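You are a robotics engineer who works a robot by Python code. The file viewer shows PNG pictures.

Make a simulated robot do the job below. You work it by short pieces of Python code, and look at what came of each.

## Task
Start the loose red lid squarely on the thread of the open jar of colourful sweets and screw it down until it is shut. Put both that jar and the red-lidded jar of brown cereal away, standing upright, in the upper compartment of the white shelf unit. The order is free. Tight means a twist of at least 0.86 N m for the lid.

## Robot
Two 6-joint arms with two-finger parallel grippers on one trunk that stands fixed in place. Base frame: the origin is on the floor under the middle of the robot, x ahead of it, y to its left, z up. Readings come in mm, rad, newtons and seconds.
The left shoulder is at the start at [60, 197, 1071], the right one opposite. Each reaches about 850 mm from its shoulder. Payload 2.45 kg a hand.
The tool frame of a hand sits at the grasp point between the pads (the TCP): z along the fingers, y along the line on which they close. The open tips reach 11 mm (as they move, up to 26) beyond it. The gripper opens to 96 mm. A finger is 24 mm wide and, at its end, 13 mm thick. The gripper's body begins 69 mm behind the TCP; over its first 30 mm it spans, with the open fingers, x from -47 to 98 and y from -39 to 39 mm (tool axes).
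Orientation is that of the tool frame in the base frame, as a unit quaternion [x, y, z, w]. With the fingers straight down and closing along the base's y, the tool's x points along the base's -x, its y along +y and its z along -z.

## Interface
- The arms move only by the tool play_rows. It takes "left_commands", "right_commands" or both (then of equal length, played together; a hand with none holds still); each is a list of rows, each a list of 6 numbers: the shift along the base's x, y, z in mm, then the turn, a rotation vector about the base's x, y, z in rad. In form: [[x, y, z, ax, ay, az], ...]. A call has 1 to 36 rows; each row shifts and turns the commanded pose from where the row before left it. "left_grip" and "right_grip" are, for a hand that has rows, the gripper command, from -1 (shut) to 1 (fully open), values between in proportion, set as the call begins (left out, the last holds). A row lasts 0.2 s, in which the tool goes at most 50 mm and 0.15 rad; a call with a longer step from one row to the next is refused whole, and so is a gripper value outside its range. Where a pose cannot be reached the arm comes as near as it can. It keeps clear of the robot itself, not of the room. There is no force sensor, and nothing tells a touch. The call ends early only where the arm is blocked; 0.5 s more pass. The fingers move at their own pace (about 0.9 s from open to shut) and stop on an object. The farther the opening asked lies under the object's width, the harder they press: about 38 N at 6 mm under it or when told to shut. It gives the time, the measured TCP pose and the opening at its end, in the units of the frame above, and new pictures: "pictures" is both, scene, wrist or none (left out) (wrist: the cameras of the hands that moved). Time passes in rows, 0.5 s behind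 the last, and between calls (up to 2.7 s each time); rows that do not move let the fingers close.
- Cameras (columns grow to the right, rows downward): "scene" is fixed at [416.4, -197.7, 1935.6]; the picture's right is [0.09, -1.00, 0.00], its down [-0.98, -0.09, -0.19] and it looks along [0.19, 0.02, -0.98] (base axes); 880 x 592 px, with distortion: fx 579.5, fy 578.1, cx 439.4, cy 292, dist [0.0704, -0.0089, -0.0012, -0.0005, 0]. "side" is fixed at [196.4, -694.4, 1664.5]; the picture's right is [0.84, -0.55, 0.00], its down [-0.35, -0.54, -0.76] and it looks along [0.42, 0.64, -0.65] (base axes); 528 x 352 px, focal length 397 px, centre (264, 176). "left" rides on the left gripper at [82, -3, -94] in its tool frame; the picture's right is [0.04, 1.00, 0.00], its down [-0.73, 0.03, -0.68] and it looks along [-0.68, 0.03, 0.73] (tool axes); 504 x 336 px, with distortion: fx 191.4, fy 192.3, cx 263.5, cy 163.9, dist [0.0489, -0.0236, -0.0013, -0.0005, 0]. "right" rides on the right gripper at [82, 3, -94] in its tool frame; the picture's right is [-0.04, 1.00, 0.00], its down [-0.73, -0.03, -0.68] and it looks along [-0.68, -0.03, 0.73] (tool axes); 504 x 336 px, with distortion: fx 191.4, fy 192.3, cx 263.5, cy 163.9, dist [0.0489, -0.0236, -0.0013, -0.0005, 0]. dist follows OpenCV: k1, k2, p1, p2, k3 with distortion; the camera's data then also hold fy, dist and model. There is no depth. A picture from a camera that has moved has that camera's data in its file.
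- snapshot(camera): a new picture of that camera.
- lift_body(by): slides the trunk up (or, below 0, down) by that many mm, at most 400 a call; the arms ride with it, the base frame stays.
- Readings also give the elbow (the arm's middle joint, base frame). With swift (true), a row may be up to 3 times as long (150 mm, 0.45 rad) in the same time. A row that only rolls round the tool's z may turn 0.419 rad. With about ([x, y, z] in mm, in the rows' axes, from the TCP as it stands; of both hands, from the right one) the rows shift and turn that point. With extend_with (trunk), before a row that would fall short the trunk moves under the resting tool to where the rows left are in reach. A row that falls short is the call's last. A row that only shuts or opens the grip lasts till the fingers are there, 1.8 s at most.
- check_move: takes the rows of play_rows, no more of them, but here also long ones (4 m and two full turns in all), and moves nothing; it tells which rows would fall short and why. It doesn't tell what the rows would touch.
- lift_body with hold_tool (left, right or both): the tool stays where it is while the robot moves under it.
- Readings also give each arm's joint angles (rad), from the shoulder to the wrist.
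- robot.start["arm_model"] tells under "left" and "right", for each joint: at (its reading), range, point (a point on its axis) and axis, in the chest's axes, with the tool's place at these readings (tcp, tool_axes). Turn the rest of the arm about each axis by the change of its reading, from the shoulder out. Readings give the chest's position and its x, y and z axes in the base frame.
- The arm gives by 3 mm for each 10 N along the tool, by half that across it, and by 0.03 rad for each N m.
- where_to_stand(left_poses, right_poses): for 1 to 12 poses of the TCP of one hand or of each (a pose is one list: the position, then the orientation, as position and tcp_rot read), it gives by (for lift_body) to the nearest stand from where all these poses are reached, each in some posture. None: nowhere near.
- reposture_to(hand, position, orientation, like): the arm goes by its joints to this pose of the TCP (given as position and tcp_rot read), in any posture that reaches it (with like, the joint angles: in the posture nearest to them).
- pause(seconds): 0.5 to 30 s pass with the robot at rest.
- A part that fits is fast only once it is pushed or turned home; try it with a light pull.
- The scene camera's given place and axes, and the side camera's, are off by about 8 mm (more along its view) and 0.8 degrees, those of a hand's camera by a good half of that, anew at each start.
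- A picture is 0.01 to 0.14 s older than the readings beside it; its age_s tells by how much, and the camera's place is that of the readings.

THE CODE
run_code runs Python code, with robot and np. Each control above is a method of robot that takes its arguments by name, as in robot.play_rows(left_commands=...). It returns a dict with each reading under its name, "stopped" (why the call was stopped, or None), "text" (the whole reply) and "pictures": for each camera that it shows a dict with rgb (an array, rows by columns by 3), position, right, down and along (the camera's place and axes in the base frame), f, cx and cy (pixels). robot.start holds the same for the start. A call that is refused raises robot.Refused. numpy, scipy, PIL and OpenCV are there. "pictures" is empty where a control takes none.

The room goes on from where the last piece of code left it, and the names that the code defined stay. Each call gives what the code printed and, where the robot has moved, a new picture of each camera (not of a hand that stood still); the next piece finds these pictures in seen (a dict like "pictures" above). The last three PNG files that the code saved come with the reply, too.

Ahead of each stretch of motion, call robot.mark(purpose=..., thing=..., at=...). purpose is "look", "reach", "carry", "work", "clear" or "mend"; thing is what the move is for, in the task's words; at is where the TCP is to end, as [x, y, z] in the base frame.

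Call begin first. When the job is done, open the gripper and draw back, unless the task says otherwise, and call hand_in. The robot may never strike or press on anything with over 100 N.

Request:
begin()

```text
The code runs in /workdir/runs/start0.
time_s: 0.0
left_position: [505.5, 13.4, 1229.5]
left_tcp_rot: [0.0, 1.0, -0.001, 0.0]
left_finger_gap: 96.1
left_joint angles: [-0.599, 0.801, 0.0, 0.581, -0.309, 1.944, 0.511]
left_elbow: [277.9, 128.3, 1319.2]
right_position: [412.8, -292.1, 1250.0]
right_tcp_rot: [0.0, 1.0, 0.0, 0.0]
right_finger_gap: 96.4
right_joint angles: [-0.14, 0.138, 0.0, 1.258, -0.354, 1.782, 0.072]
right_elbow: [141.8, -299.3, 1382.6]
trunk travel left (down, up): [-546.0, 44.0]
chest position: [0.6, -0.7, 1070.1]
chest axes: [[1.0, -0.0002, -0.0006], [0.0002, 1.0, 0.0], [0.0006, 0.0, 1.0]]
at 0 s; pictures: scene, right, left, side
```

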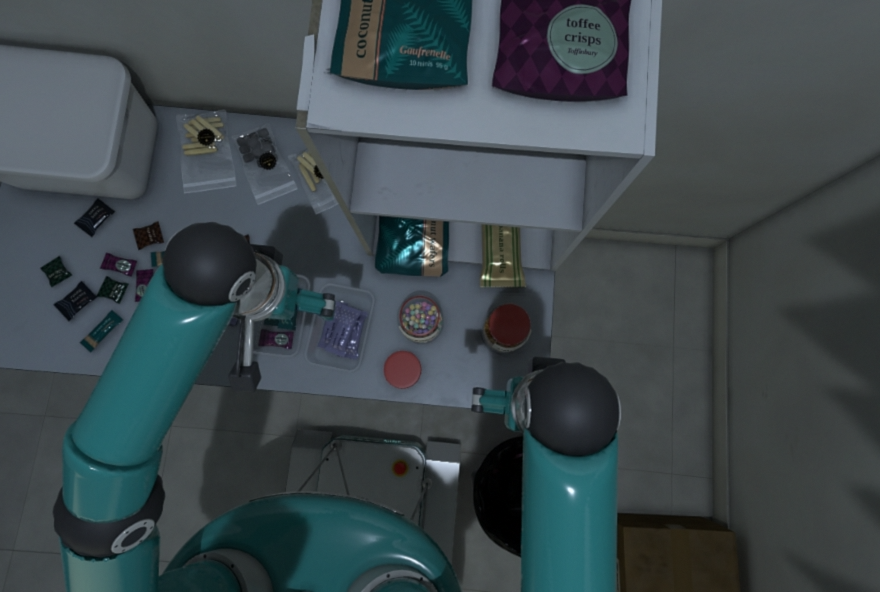

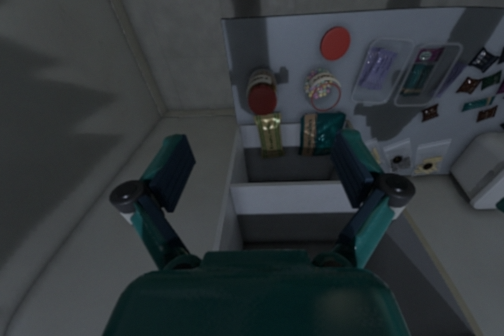

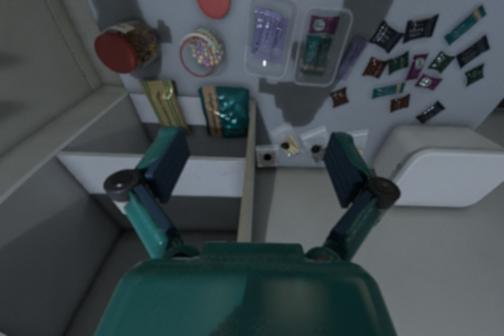

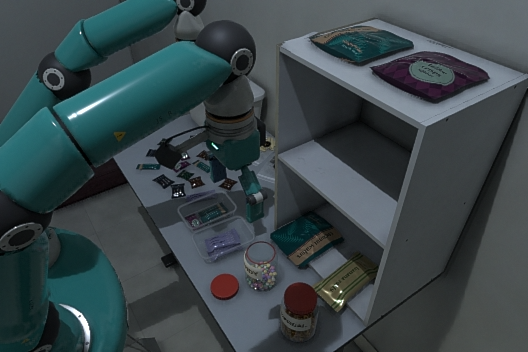

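```python
import json, cv2
from PIL import Image
S=robot.start
print(S.keys())
for k,v in S.items():
    if k not in('pictures',): print(k, v)
for k,p in S['pictures'].items():
    print(k,{a:(b if a!='rgb' else b.shape) for a,b in p.items()})
def up(img,box,s,name,gain=1.0):
    x0,y0,x1,y1=box
    c=cv2.resize(img[y0:y1,x0:x1],None,fx=s,fy=s,interpolation=cv2.INTER_CUBIC)
    c=np.clip(c.astype(float)*gain,0,255).astype(np.uint8)
    Image.fromarray(c).save(name)
P0=S['pictures']
up(P0['scene']['rgb'],(340,240,580,420),5,'a.png',1.6)
up(P0['side']['rgb'],(180,190,400,352),5,'b.png',1.6)
up(P0['side']['rgb'],(250,0,528,352),3,'c.png',1.6)
```

```text
dict_keys(['stopped', 'text', 'time_s', 'left_position', 'left_tcp_rot', 'left_finger_gap', 'left_joint angles', 'left_elbow', 'right_position', 'right_tcp_rot', 'right_finger_gap', 'right_joint angles', 'right_elbow', 'trunk travel left (down, up)', 'chest position', 'chest axes', 'pictures', 'arm_model'])
stopped None
text time_s: 0.0
left_position: [505.5, 13.4, 1229.5]
left_tcp_rot: [0.0, 1.0, -0.001, 0.0]
left_finger_gap: 96.1
left_joint angles: [-0.599, 0.801, 0.0, 0.581, -0.309, 1.944, 0.511]
left_elbow: [277.9, 128.3, 1319.2]
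right_position: [412.8, -292.1, 1250.0]
right_tcp_rot: [0.0, 1.0, 0.0, 0.0]
right_finger_gap: 96.4
right_joint angles: [-0.14, 0.138, 0.0, 1.258, -0.354, 1.782, 0.072]
right_elbow: [141.8, -299.3, 1382.6]
trunk travel left (down, up): [-546.0, 44.0]
chest position: [0.6, -0.7, 1070.1]
chest axes: [[1.0, -0.0002, -0.0006], [0.0002, 1.0, 0.0], [0.0006, 0.0, 1.0]]
time_s 0.0
left_position [505.5, 13.4, 1229.5]
left_tcp_rot [0.0, 1.0, -0.001, 0.0]
left_finger_gap 96.1
left_joint angles [-0.599, 0.801, 0.0, 0.581, -0.309, 1.944, 0.511]
left_elbow [277.9, 128.3, 1319.2]
right_position [412.8, -292.1, 1250.0]
right_tcp_rot [0.0, 1.0, 0.0, 0.0]
right_finger_gap 96.4
right_joint angles [-0.14, 0.138, 0.0, 1.258, -0.354, 1.782, 0.072]
right_elbow [141.8, -299.3, 1382.6]
trunk travel left (down, up) [-546.0, 44.0]
chest position [0.6, -0.7, 1070.1]
chest axes [[1.0, -0.0002, -0.0006], [0.0002, 1.0, 0.0], [0.0006, 0.0, 1.0]]
arm_model {'left': {'at': [-0.59812, 0.80146, 0.0, 0.58189, -0.30892, 1.94412, 0.51173], 'range': [[-2.25147, 2.25147], [-1.46608, 2.05949], [0.0, 0.0], [0.03491, 2.56563], [-2.86234, 2.86234], [-2.00713, 2.00713], [-3.00197, 3.00197]], 'point': [[59.5, 143.0, -147.0], [59.4, 197.2, 1.5], [119.0, 183.0, 81.1], [278.4, 128.1, 247.7], [347.0, 101.9, 312.5], [504.4, 13.5, 383.3], [504.5, 13.5, 313.3]], 'axis': [[-0.0005, 0.3429, 0.9394], [0.5633, 0.7763, -0.2831], [0.0, 0.0, 0.0], [0.5633, 0.7763, -0.2831], [-0.8117, 0.4558, -0.3653], [0.4896, 0.8719, 0.0], [-0.0006, 0.0003, 1.0]], 'slides': [False, False, False, False, False, False, False], 'tcp': [504.5, 13.5, 161.7], 'tool_axes': [[-1.0, 0.0, -0.0006], [0.0, 1.0, -0.0003], [0.0006, -0.0003, -1.0]]}, 'right': {'at': [-0.13875, 0.1384, 0.0, 1.25768, -0.35413, 1.78216, 0.07069], 'range': [[-2.25147, 2.25147], [-1.46608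, 2.05949], [0.0, 0.0], [0.03491, 2.56563], [-2.86234, 2.86234], [-2.00713, 2.00713], [-3.00197, 3.00197]], 'point': [[59.5, -142.9, -147.0], [59.4, -197.2, 1.5], [73.1, -229.5, 95.6], [139.8, -298.6, 312.3], [222.7, -305.2, 364.1], [411.8, -291.9, 404.9], [411.8, -291.8, 334.9]], 'axis': [[0.0005, 0.3429, -0.9394], [-0.1385, 0.9303, 0.3395], [0.0, 0.0, 0.0], [-0.1385, 0.9303, 0.3395], [0.9752, 0.0684, 0.2105], [-0.0701, 0.9975, 0.0005], [0.0006, 0.0006, -1.0]], 'slides': [False, False, False, False, False, False, False], 'tcp': [411.9, -291.8, 183.3], 'tool_axes': [[-1.0, 0.0006, -0.0006], [0.0006, 1.0, 0.0006], [0.0006, 0.0006, -1.0]]}}
scene {'position': array([ 416.4, -197.7, 1935.6]), 'right': array([ 0.0942, -0.9955,  0.    ]), 'down': array([-0.9775, -0.0925, -0.1894]), 'along': array([ 0.1886,  0.0179, -0.9819]), 'f': 579.5, 'cx': 439.4, 'cy': 292.0, 'fy': 578.1, 'dist': array([ 0.0704, -0.0089, -0.0012, -0.0005,  0.    ]), 'model': 'radial', 'age_s': 0.024, 'rgb': (592, 880, 3)}
right {'position': array([ 331.2, -288.6, 1345. ]), 'right': array([4.140e-02, 9.992e-01, 7.000e-04]), 'down': array([ 0.7337, -0.0309,  0.6788]), 'along': array([ 0.6782, -0.0276, -0.7344]), 'f': 191.4, 'cx': 263.5, 'cy': 163.9, 'fy': 192.3, 'dist': array([ 0.0489, -0.0236, -0.0013, -0.0005,  0.    ]), 'model': 'radial', 'age_s': 0.031, 'rgb': (336, 504, 3)}
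left {'position': array([ 423. ,    8.5, 1322.1]), 'right': array([-3.850e-02,  9.993e-01, -4.000e-04]), 'down': array([0.7342, 0.0285, 0.6783]), 'along': array([ 0.6779,  0.0258, -0.7347]), 'f': 191.4, 'cx': 263.5, 'cy': 163.9, 'fy': 192.3, 'dist': array([ 0.0489, -0.0236, -0.0013, -0.0005,  0.    ]), 'model': 'radial', 'age_s': 0.021, 'rgb': (336, 504, 3)}
side {'position': array([ 196.4, -694.4, 1664.5]), 'right': array([ 0.836 , -0.5488,  0.    ]), 'down': array([-0.354 , -0.5393, -0.7641]), 'along': array([ 0.4193,  0.6387, -0.6451]), 'f': 396.7, 'cx': 264.0, 'cy': 176.0, 'age_s': 0.035, 'rgb': (352, 528, 3)}
at 0 s; pictures: a.png, b.png, c.png
```

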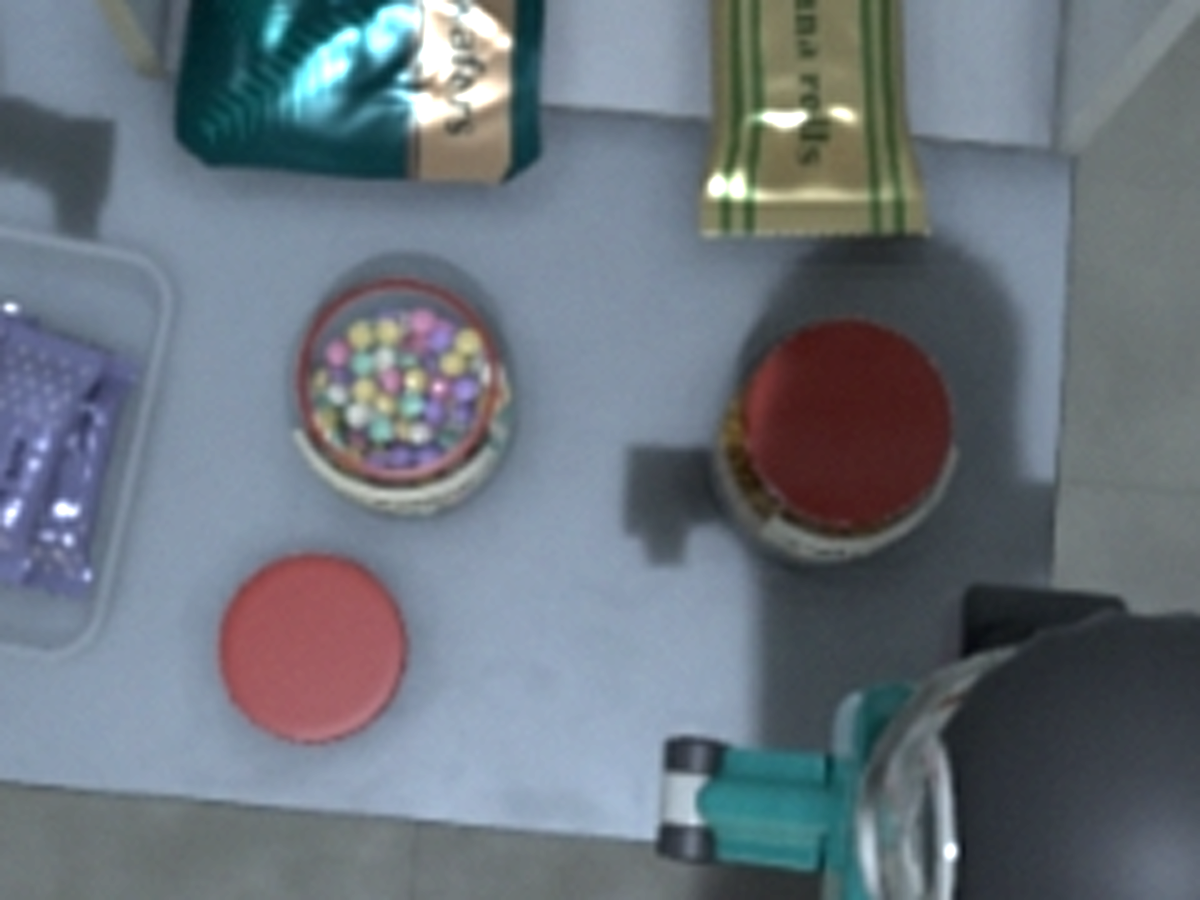

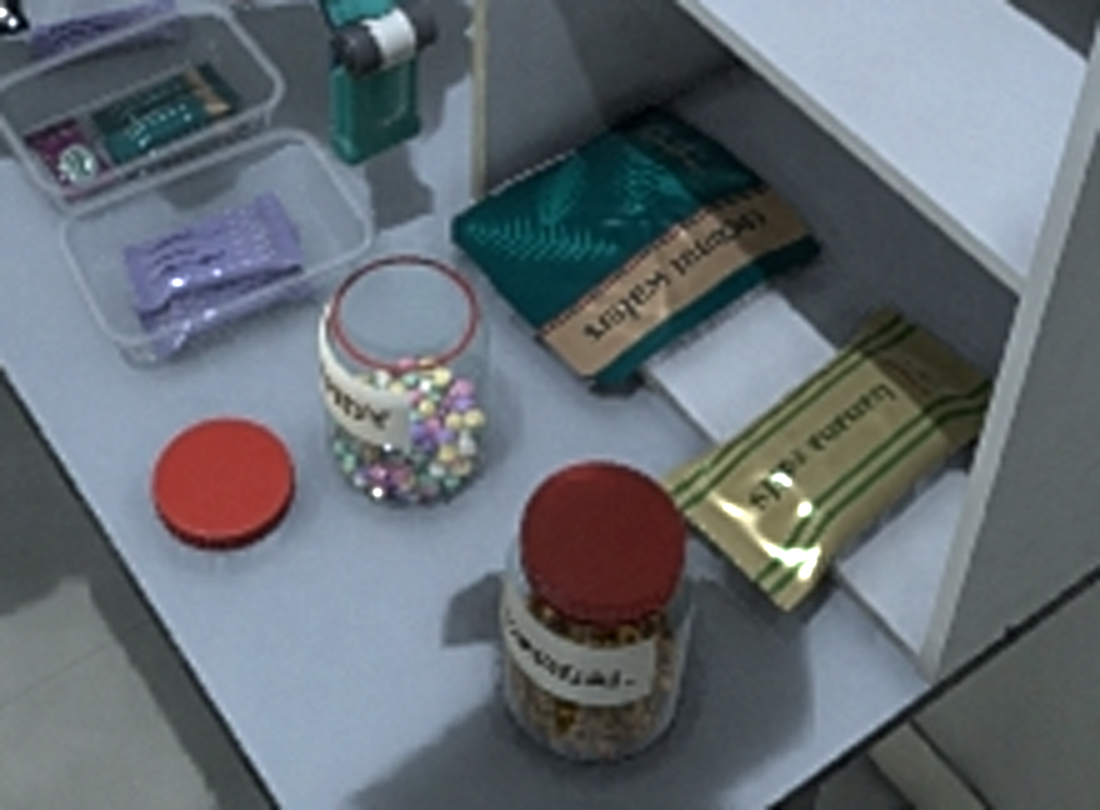

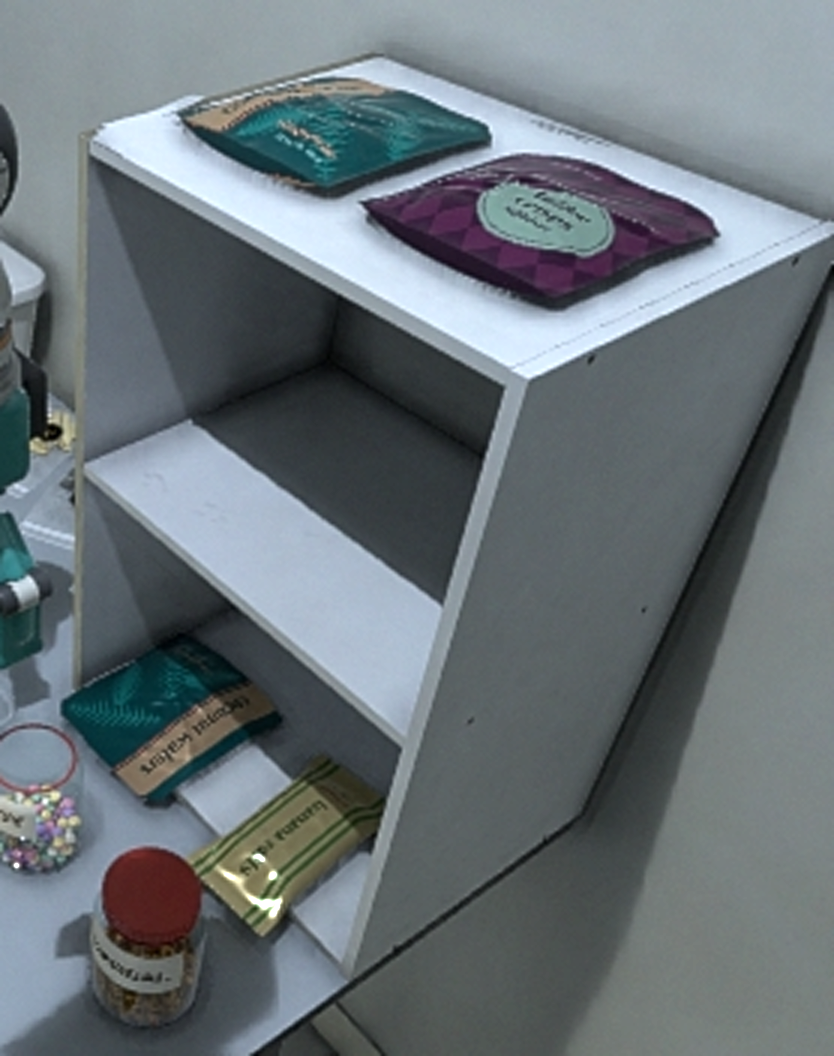

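```python
from scipy.spatial.transform import Rotation as Rot
from scipy.optimize import least_squares
np.set_printoptions(precision=3,suppress=True,linewidth=160)
def KD(c):
    K=np.array([[c['f'],0,c['cx']],[0,c.get('fy',c['f']),c['cy']],[0,0,1.]])
    D=np.array(c.get('dist',np.zeros(5)),float)
    return K,D
def RM(c):
    M=np.array([c['right'],c['down'],c['along']],float)
    U,s,Vt=np.linalg.svd(M); return U@Vt
def proj(c,P):
    P=np.atleast_2d(np.array(P,float)); K,D=KD(c)
    Q=(P-np.array(c['position']))@RM(c).T
    uv,_=cv2.projectPoints(Q,np.zeros(3),np.zeros(3),K,D)
    return uv.reshape(-1,2)
def ray(c,uv):
    K,D=KD(c)
    n=cv2.undistortPointsIter(np.array(uv,float).reshape(-1,1,2),K,D,None,None,(3,100,1e-9)).reshape(-1,2)
    d=np.c_[n,np.ones(len(n))]@RM(c)
    return d/np.linalg.norm(d,axis=1)[:,None]
def onz(c,uv,z):
    d=ray(c,uv); o=np.array(c['position'])
    return o+d*((z-o[2])/d[:,2])[:,None]
def tri(obs):
    A=np.zeros((3,3));b=np.zeros(3)
    for c,uv in obs:
        d=ray(c,uv)[0];M=np.eye(3)-np.outer(d,d);A+=M;b+=M@np.array(c['position'])
    p=np.linalg.solve(A,b)
    return p,[ (proj(c,p)[0]-uv).round(1) for c,uv in obs]
def upg(img,box,s,name,gain=1.0,step=10):
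    x0,y0,x1,y1=box
    c=cv2.resize(img[y0:y1,x0:x1],None,fx=s,fy=s,interpolation=cv2.INTER_CUBIC)
    c=np.ascontiguousarray(np.clip(c.astype(float)*gain,0,255).astype(np.uint8))
    for x in range((x0//step+1)*step,x1,step):
        X=int((x-x0+.5)*s); cv2.line(c,(X,0),(X,8),(255,255,0),1); 
        if x%(2*step)==0: cv2.putText(c,str(x),(X-12,22),0,.45,(255,255,0),1)
    for y in range((y0//step+1)*step,y1,step):
        Y=int((y-y0+.5)*s); cv2.line(c,(0,Y),(8,Y),(255,255,0),1)
        if y%(2*step)==0: cv2.putText(c,str(y),(10,Y+5),0,.45,(255,255,0),1)
    Image.fromarray(c).save(name)
upg(P0['right']['rgb'],(210,0,420,200),5,'a.png',2.0)
upg(P0['left']['rgb'],(40,0,300,210),5,'b.png',2.0)
upg(P0['scene']['rgb'],(280,0,680,300),3,'c.png',1.6)
```

```text
at 0 s; pictures: a.png, b.png, c.png
```

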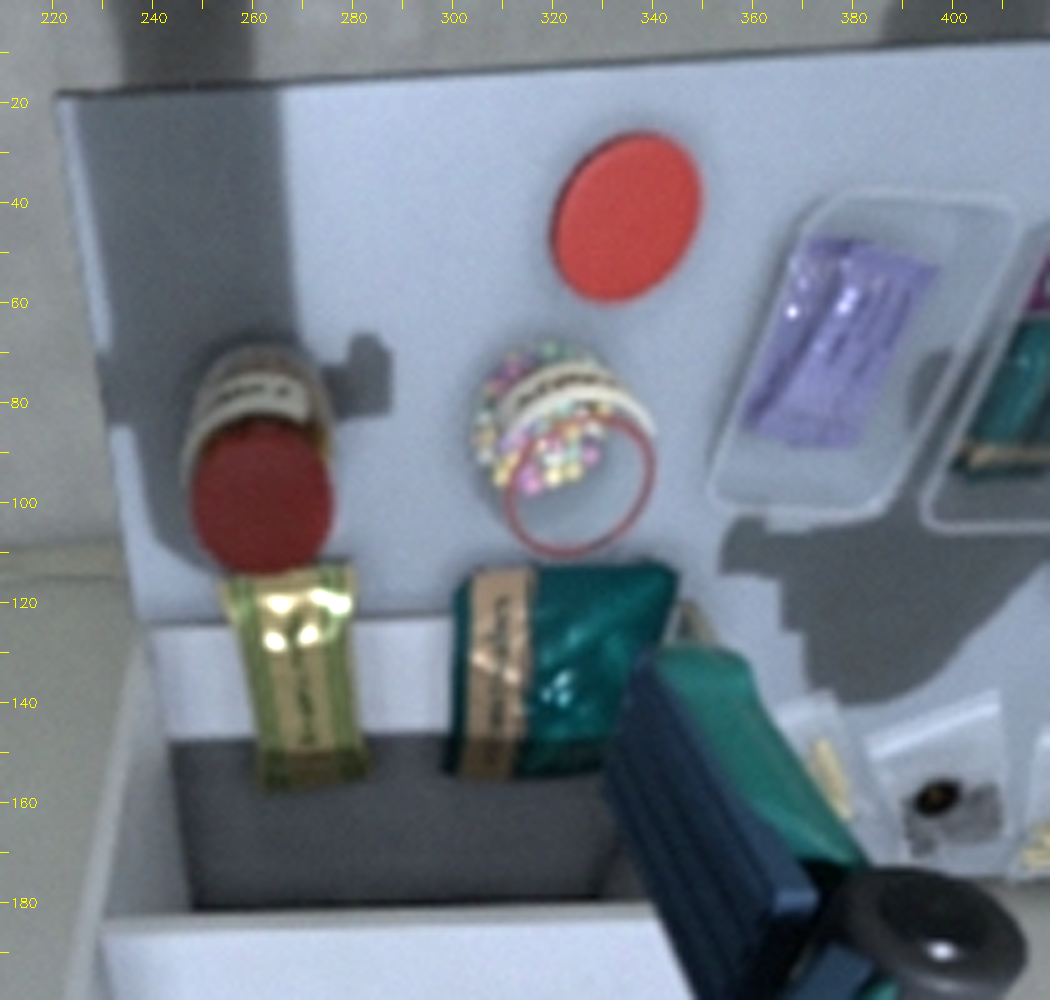

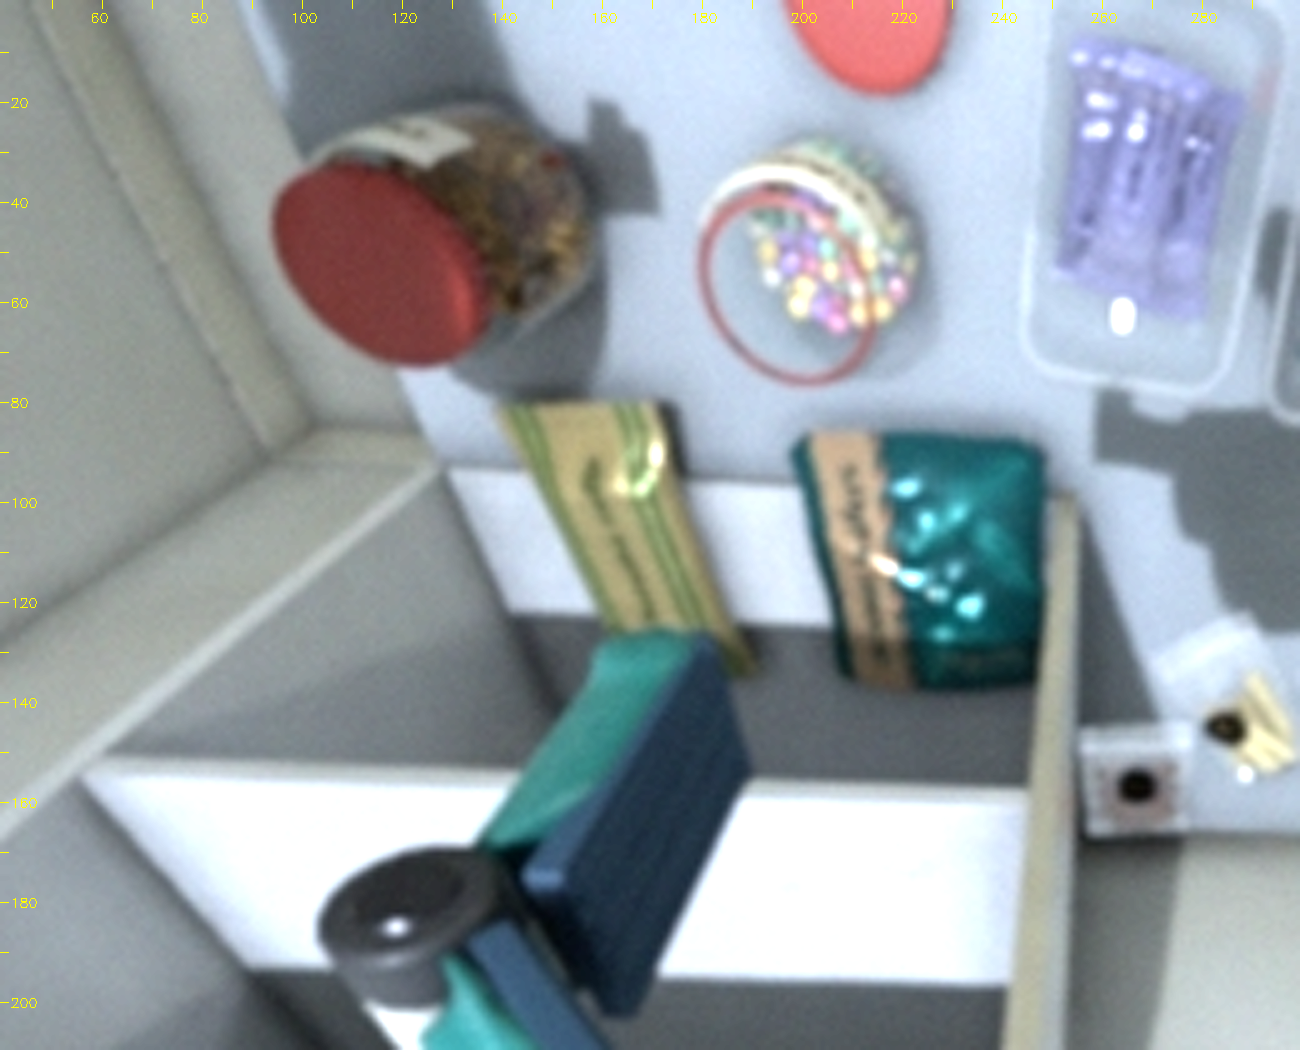

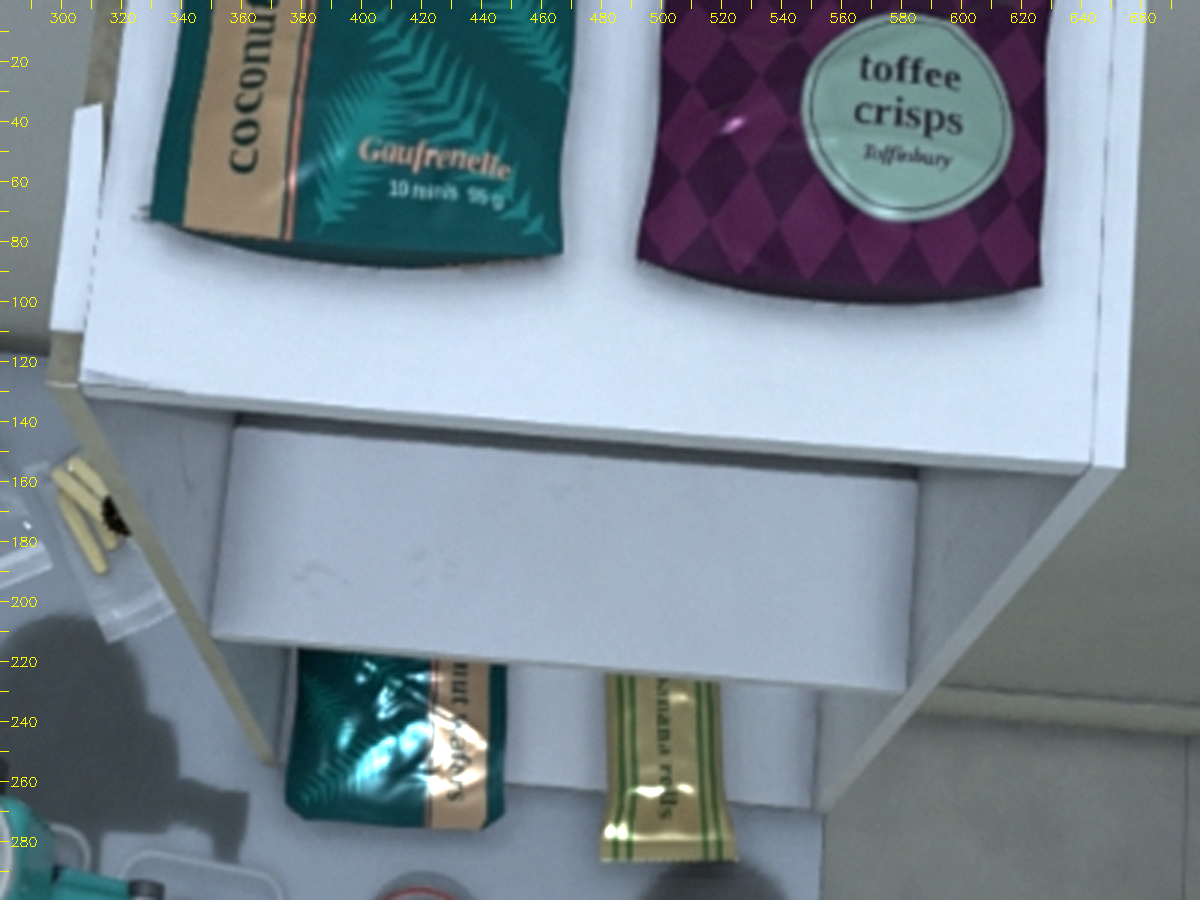

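```python
pts={
'lid':dict(scene=(402.1,369.1),side=(224.3,285.1),right=(334.9,43.3)),
'rim':dict(scene=(419.5,315.5),side=(260.3,252.1),right=(325.5,96.5),left=(197.1,57.1)),
'cer':dict(scene=(509.5,323.5),side=(300.1,295.5),right=(261.9,100.1),left=(114.1,53.1)),
'midL':dict(scene=(350.5,211.8),side=(277.8,154.8),left=(245.5,159.5)),
'midR':dict(scene=(581.2,229.5),right=(230.5,187),left=(55.5,154.5)),
'topR':dict(scene=(654.5,155.2),side=(425.2,125.5)),
'topL':dict(scene=(306.8,127.8),side=(279.5,49.5)),
'botR':dict(scene=(554,270.5),side=(366.5,325.5)),
'banL':dict(scene=(479.8,286.7),side=(312.5,284.5),right=(280,112.5),left=(171.5,79.5)),
'banR':dict(scene=(525,286.5),side=(337,311.5),left=(138.5,80.5)),
}
for k,o in pts.items():
    p,r=tri([(P0[c],np.array(uv)) for c,uv in o.items()])
    print(k,p.round(1),dict(zip(o,r)))
```

```text
lid [ 463.9 -106.6  739.2] {'scene': array([-4.9,  6.8]), 'side': array([ 3.5, -1.1]), 'right': array([-2.6,  2.3])}
rim [ 559.7 -136.   841.7] {'scene': array([-5.3,  8.7]), 'side': array([ 2.6, -0.2]), 'right': array([-2. ,  0.6]), 'left': array([0.5, 5.1])}
cer [ 558.  -305.9  856.5] {'scene': array([-5.3,  9. ]), 'side': array([2.3, 1. ]), 'right': array([-1.5,  1.7]), 'left': array([1.9, 5.9])}
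midL [ 696.5  -18.  1025.4] {'scene': array([-4.4,  8.1]), 'side': array([3.8, 1.1]), 'left': array([0.4, 3.8])}
midR [ 706.9 -397.8 1020.6] {'scene': array([-2.9,  6.1]), 'right': array([-3.3, -0.2]), 'left': array([4.9, 5.4])}
topR [ 698.6 -400.7 1331.4] {'scene': array([-6.5,  6.9]), 'side': array([ 6.1, -2.3])}
topL [ 698.   -13.9 1318.7] {'scene': array([-5.7,  9.5]), 'side': array([ 5.5, -1.6])}
botR [ 705.6 -407.   737.8] {'scene': array([-3. ,  4.3]), 'side': array([ 4.3, -0.9])}
banL [ 647.5 -248.8  754.4] {'scene': array([-5.4,  6.5]), 'side': array([1.1, 2. ]), 'right': array([-0.9,  0.6]), 'left': array([0.1, 5.2])}
banR [ 655.9 -344.6  750.6] {'scene': array([-4.4,  7.4]), 'side': array([2.8, 1.4]), 'left': array([0.6, 4.9])}
at 0 s; pictures: none, as the robot has not moved
```

```python
AM=S['arm_model']
def fk(hand,q,chest=None,full=False):
    m=AM[hand]; T=np.eye(4); out=[]
    for i in range(7):
        p=np.array(m['point'][i]);a=np.array(m['axis'][i])
        out.append(T[:3,:3]@p+T[:3,3])
        if np.linalg.norm(a)<.5: continue
        R=Rot.from_rotvec(a/np.linalg.norm(a)*(q[i]-m['at'][i])).as_matrix()
        Ti=np.eye(4);Ti[:3,:3]=R;Ti[:3,3]=p-R@p;T=T@Ti
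    ch=np.array(S['chest position']) if chest is None else np.array(chest)
    p=T[:3,:3]@np.array(m['tcp'])+T[:3,3]+ch
    R=T[:3,:3]@np.array(m['tool_axes']).T
    return (p,R,np.array(out)+ch) if full else (p,R)
for cam,s in(('scene',1.6),('side',2.6)):
    im=np.ascontiguousarray(np.clip(cv2.resize(P0[cam]['rgb'],None,fx=s,fy=s,interpolation=cv2.INTER_CUBIC)*1.6,0,255).astype(np.uint8))
    for h in('left','right'):
        p,R,J=fk(h,S[h+'_joint angles'],full=True)
        print(h,p,S[h+'_position'],J[[1,3,5]])
        for P in list(J[[1,3,5,6]])+[p,p+R@[0,48,0],p+R@[0,-48,0],p+R@[82,0,-94]]:
            u=(proj(P0[cam],P)[0]+.5)*s
            if np.abs(u).max()<5000: cv2.circle(im,tuple(u.astype(int).tolist()),4,(255,255,0),-1)
    Image.fromarray(im).save(cam+'_o.png')
```

```text
left [ 504.986   12.547 1232.354] [505.5, 13.4, 1229.5] [[  60.     196.5   1071.6  ]
 [ 278.79   127.311 1317.962]
 [ 504.555   12.714 1453.954]]
right [ 412.447 -292.09  1253.596] [412.8, -292.1, 1250.0] [[  60.    -197.9   1071.6  ]
 [ 140.256 -299.234 1382.459]
 [ 412.202 -292.223 1475.196]]
left [ 504.986   12.547 1232.354] [505.5, 13.4, 1229.5] [[  60.     196.5   1071.6  ]
 [ 278.79   127.311 1317.962]
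 [ 504.555   12.714 1453.954]]
right [ 412.447 -292.09  1253.596] [412.8, -292.1, 1250.0] [[  60.    -197.9   1071.6  ]
 [ 140.256 -299.234 1382.459]
 [ 412.202 -292.223 1475.196]]
at 0 s; pictures: scene_o.png, side_o.png
```

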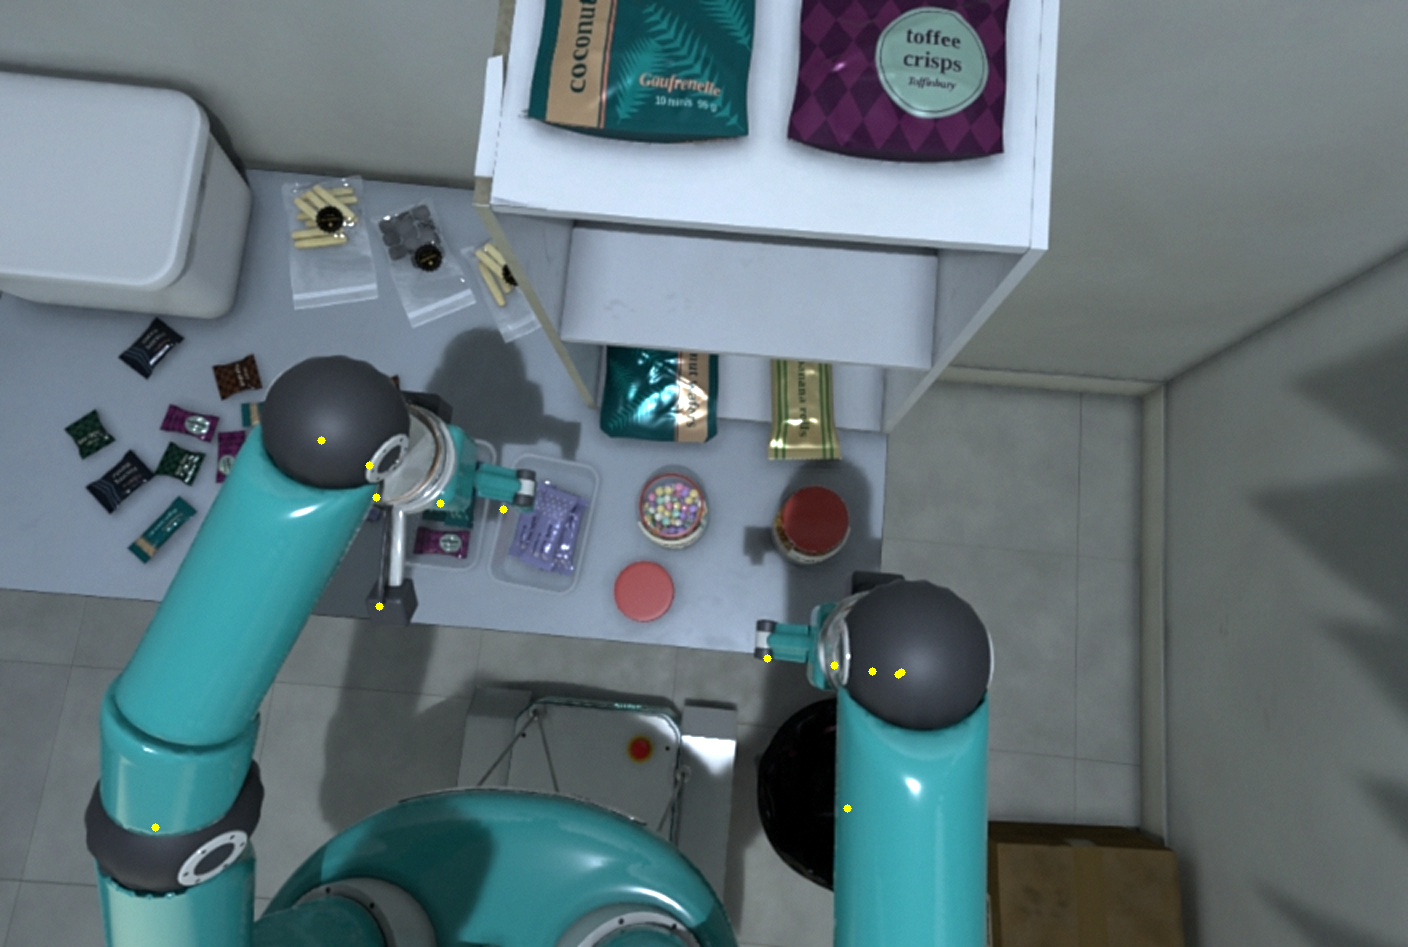

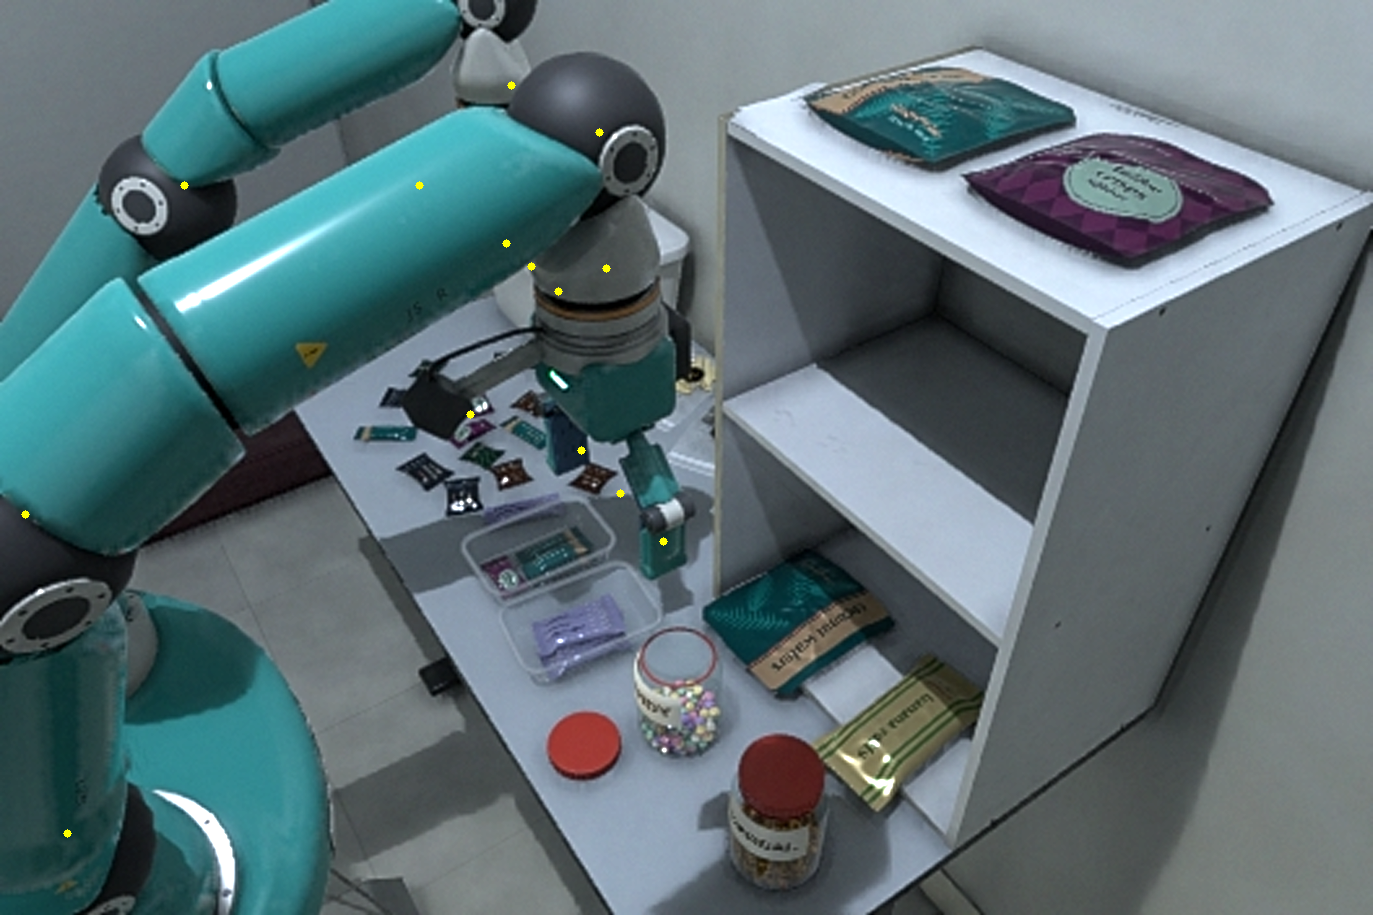

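```python
def avg(cam,n=5):
    L=[]
    for i in range(n):
        r=robot.snapshot(camera=cam); L.append(r['pictures'][cam])
    c=dict(L[-1]); c['rgb']=np.mean([l['rgb'].astype(float) for l in L],0); return c
A0={c:avg(c,4) for c in('scene','side','left','right')}
for c in A0: print(c,A0[c]['position'],A0[c]['along'],np.abs(A0[c]['rgb']-P0[c]['rgb']).mean())
upg(A0['scene']['rgb'],(150,210,350,400),6,'a.png',1.8)
upg(A0['scene']['rgb'],(460,340,640,470),6,'b.png',1.8)
upg(A0['side']['rgb'],(140,0,300,235),5,'c.png',1.8)
```

```text
scene [ 416.4 -197.7 1935.6] [ 0.189  0.018 -0.982] 0.6772277782043407
side [ 196.4 -694.4 1664.5] [ 0.419  0.639 -0.645] 0.7171667850378788
left [ 423.     8.5 1322.1] [ 0.678  0.026 -0.735] 0.8920939035336357
right [ 331.2 -288.6 1345. ] [ 0.678 -0.028 -0.734] 2.8788353883219955
at 0 s; pictures: a.png, b.png, c.png
```

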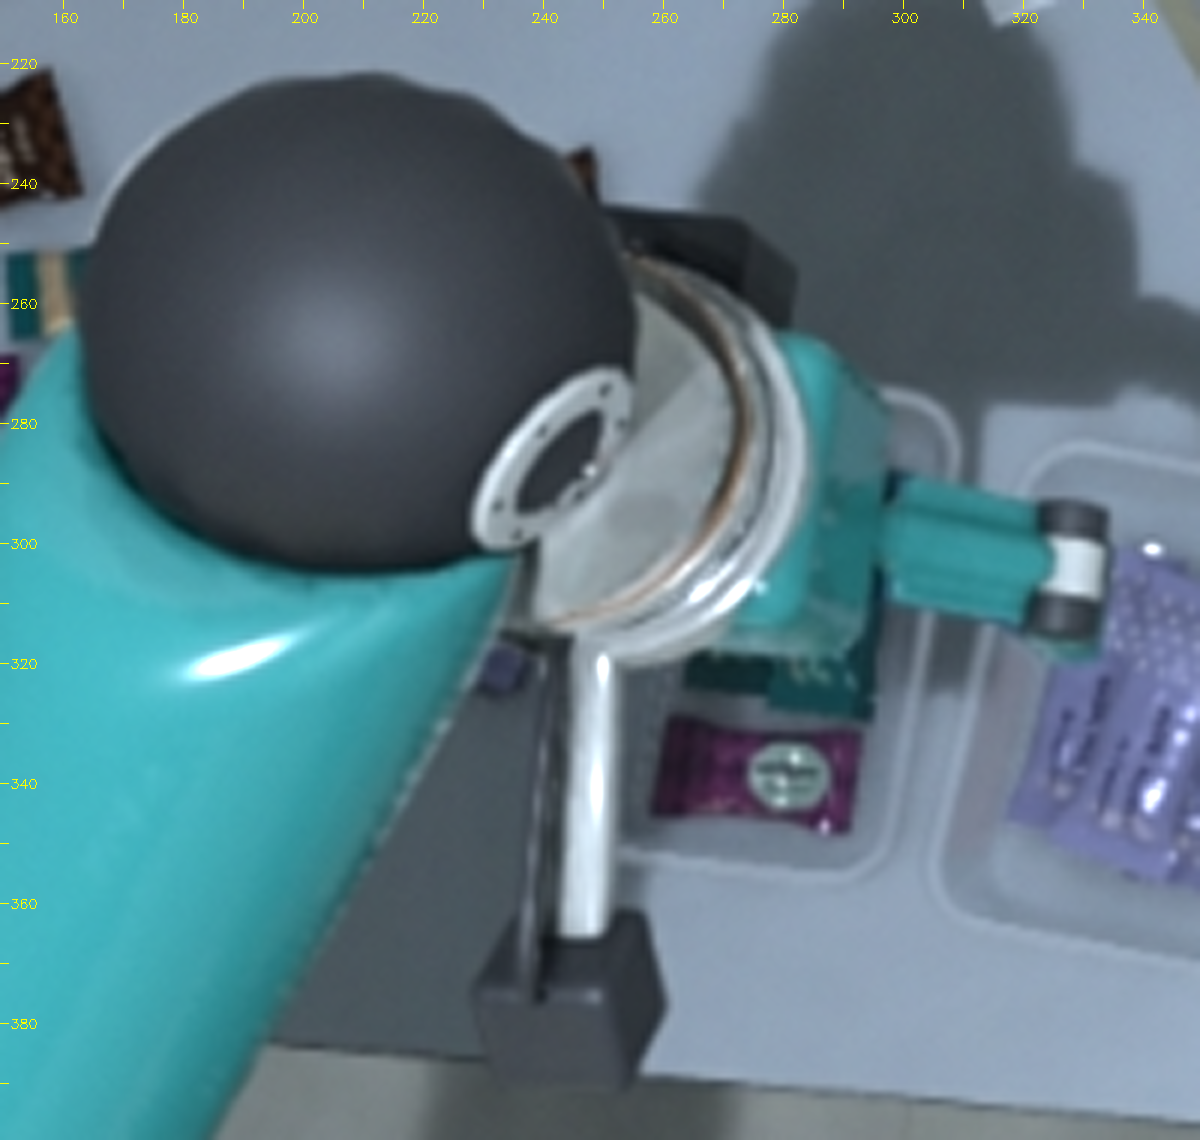

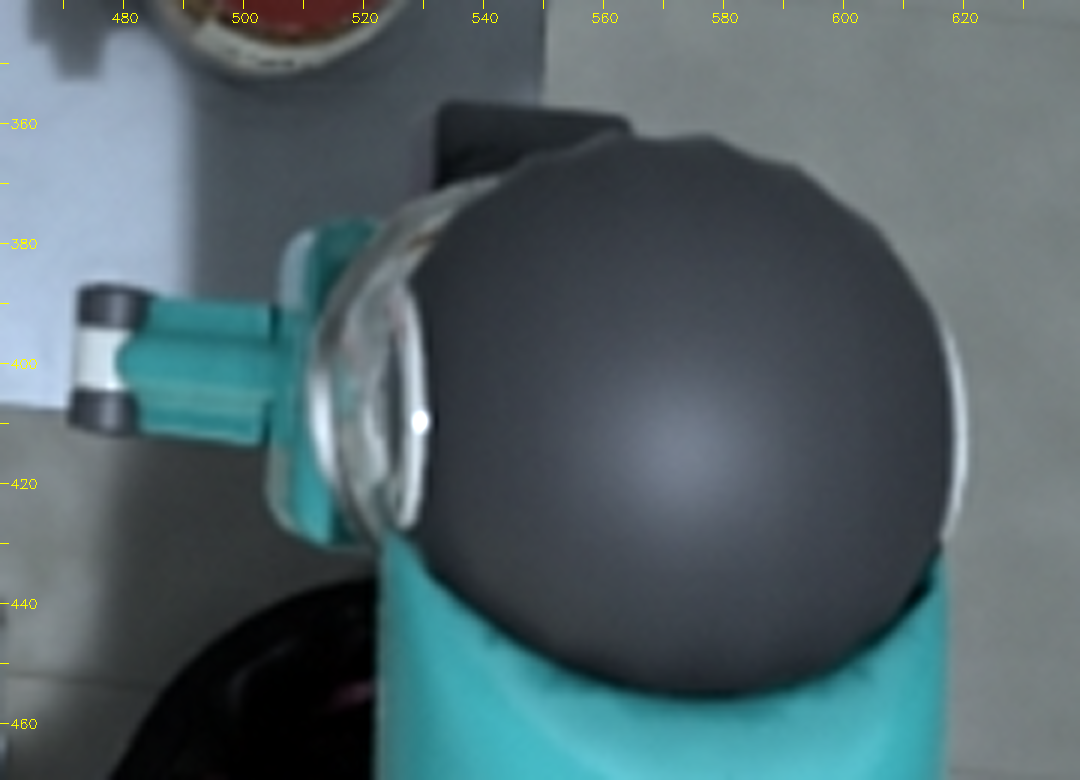

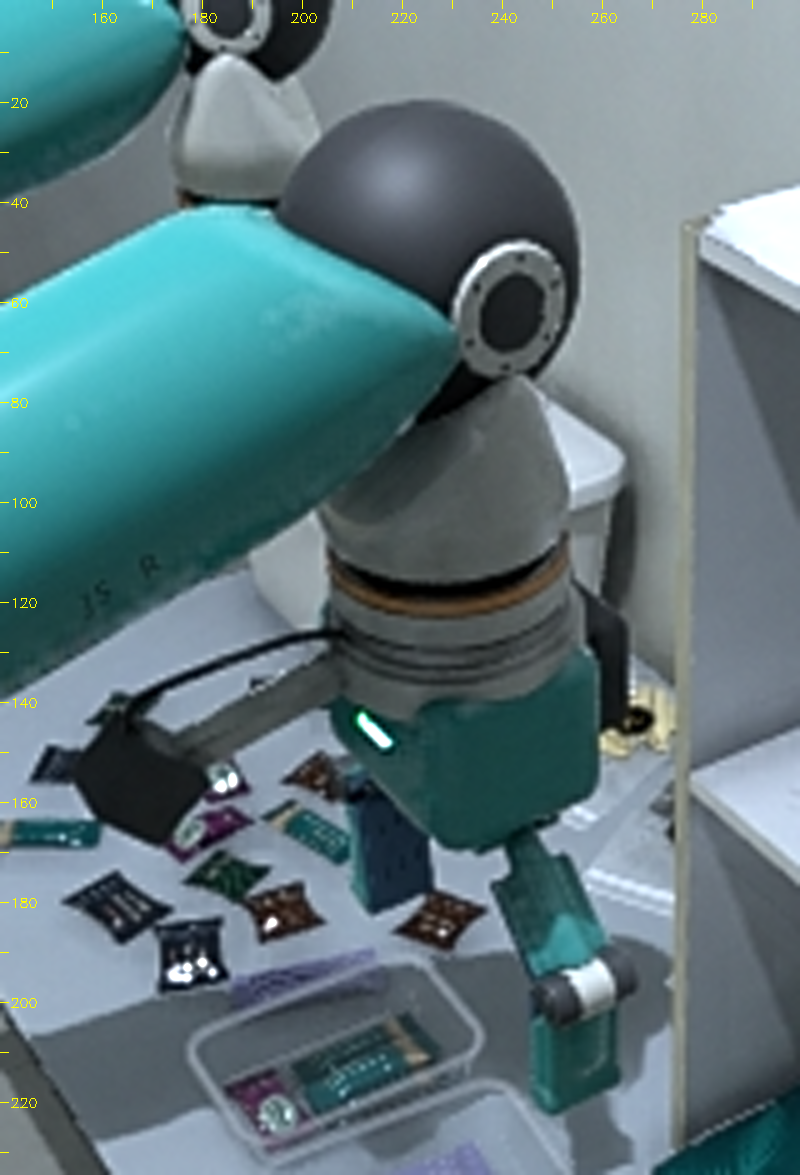

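```python
from scipy.ndimage import map_coordinates, label
def redness(img):
    im=img.astype(float); return im[...,0]-0.5*(im[...,1]+im[...,2])
def red_contour(c,seed,rad=40,frac=0.5,s=8):
    R=redness(c['rgb']); x,y=seed; H,W=R.shape
    x0,y0,x1,y1=max(0,int(x-rad)),max(0,int(y-rad)),min(W,int(x+rad)),min(H,int(y+rad))
    U=cv2.resize(R[y0:y1,x0:x1],None,fx=s,fy=s,interpolation=cv2.INTER_CUBIC)
    sx,sy=int((x-x0+.5)*s),int((y-y0+.5)*s)
    v=np.median(U[sy-3*s:sy+3*s,sx-3*s:sx+3*s]); bg=np.percentile(U,25)
    m=U>bg+frac*(v-bg); L,_=label(m); m=(L==L[sy,sx]).astype(np.uint8)
    m=cv2.morphologyEx(m,cv2.MORPH_OPEN,cv2.getStructuringElement(cv2.MORPH_ELLIPSE,(10*s+1,10*s+1)))
    cs,_=cv2.findContours(m,cv2.RETR_EXTERNAL,cv2.CHAIN_APPROX_NONE)
    k=max(cs,key=len)[:,0,:].astype(float)
    return (k+.5)/s-.5+[x0,y0]
TH=np.linspace(0,2*np.pi,24,endpoint=False); DIRS=np.c_[np.cos(TH),np.sin(TH)]
PH=np.linspace(0,2*np.pi,120,endpoint=False)
def circ(x,y,z,r): return np.c_[x+r*np.cos(PH),y+r*np.sin(PH),np.full(len(PH),z)]
def sup(uv): return (uv@DIRS.T).max(0)
def ring_pts(c,center,r,w=3.0,n=36):
    uv=proj(c,circ(*center,r)); uv=uv[::len(PH)//n]; R=redness(c['rgb']); cen=uv.mean(0); out=[]
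    for p in uv:
        d=(p-cen)/np.linalg.norm(p-cen); t=np.linspace(-w,w,61)
        v=map_coordinates(R,[p[1]+t*d[1],p[0]+t*d[0]],order=3,mode='nearest'); i=v.argmax()
        if 2<i<58: out.append(p+t[i]*d)
    return np.array(out)
C={}
for k in('lid','cer'):
    for c,uv in pts[k].items(): C[k,c]=red_contour(A0[c],uv)
# rim: ellipse by ridge search about hand-picked centres
def ring2(c,cen,r0,r1,n=48):
    R=redness(c['rgb']);out=[]
    for a in np.linspace(0,2*np.pi,n,endpoint=False):
        d=np.array([np.cos(a),np.sin(a)]);t=np.linspace(r0,r1,120)
        v=map_coordinates(R,[cen[1]+t*d[1],cen[0]+t*d[0]],order=3,mode='nearest');out.append(cen+t[v.argmax()]*d)
    return np.array(out)
for c,uv in pts['rim'].items():
    p=tri([(P0[k],np.array(u)) for k,u in pts['rim'].items()])[0]
    e=proj(A0[c],circ(*p,36)); e=e-proj(A0[c],p)[0]+uv; R=redness(A0[c]['rgb']);out=[]
    for q in e[::3]:
        d=(q-uv)/np.linalg.norm(q-uv);t=np.linspace(-2.5,2.5,51)
        v=map_coordinates(R,[q[1]+t*d[1],q[0]+t*d[0]],order=3,mode='nearest');i=v.argmax()
        if 1<i<49: out.append(q+t[i]*d)
    C['rim',c]=np.array(out)
tiles=[]
for (k,c),ct in C.items():
    x,y=ct.mean(0).astype(int); s=5
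    im=cv2.copyMakeBorder(np.clip(A0[c]['rgb']*1.8,0,255).astype(np.uint8),30,30,30,30,0)[y:y+60,x:x+60]
    im=np.ascontiguousarray(cv2.resize(im,None,fx=s,fy=s,interpolation=cv2.INTER_CUBIC))
    for q in ct[::max(1,len(ct)//50)]: cv2.circle(im,tuple(((q-[x-30,y-30]+.5)*s).astype(int).tolist()),1,(0,255,0),-1)
    tiles.append(im)
tiles.append(tiles[0]*0)
Image.fromarray(np.vstack([np.hstack(tiles[i:i+4]) for i in(0,4,8)])).save('a.png')
upg(np.vstack([A0['right']['rgb'][120:280],A0['left']['rgb'][120:280]]),(90,0,430,320),4,'b.png',2.5)
```

```text
at 0 s; pictures: a.png, b.png
```

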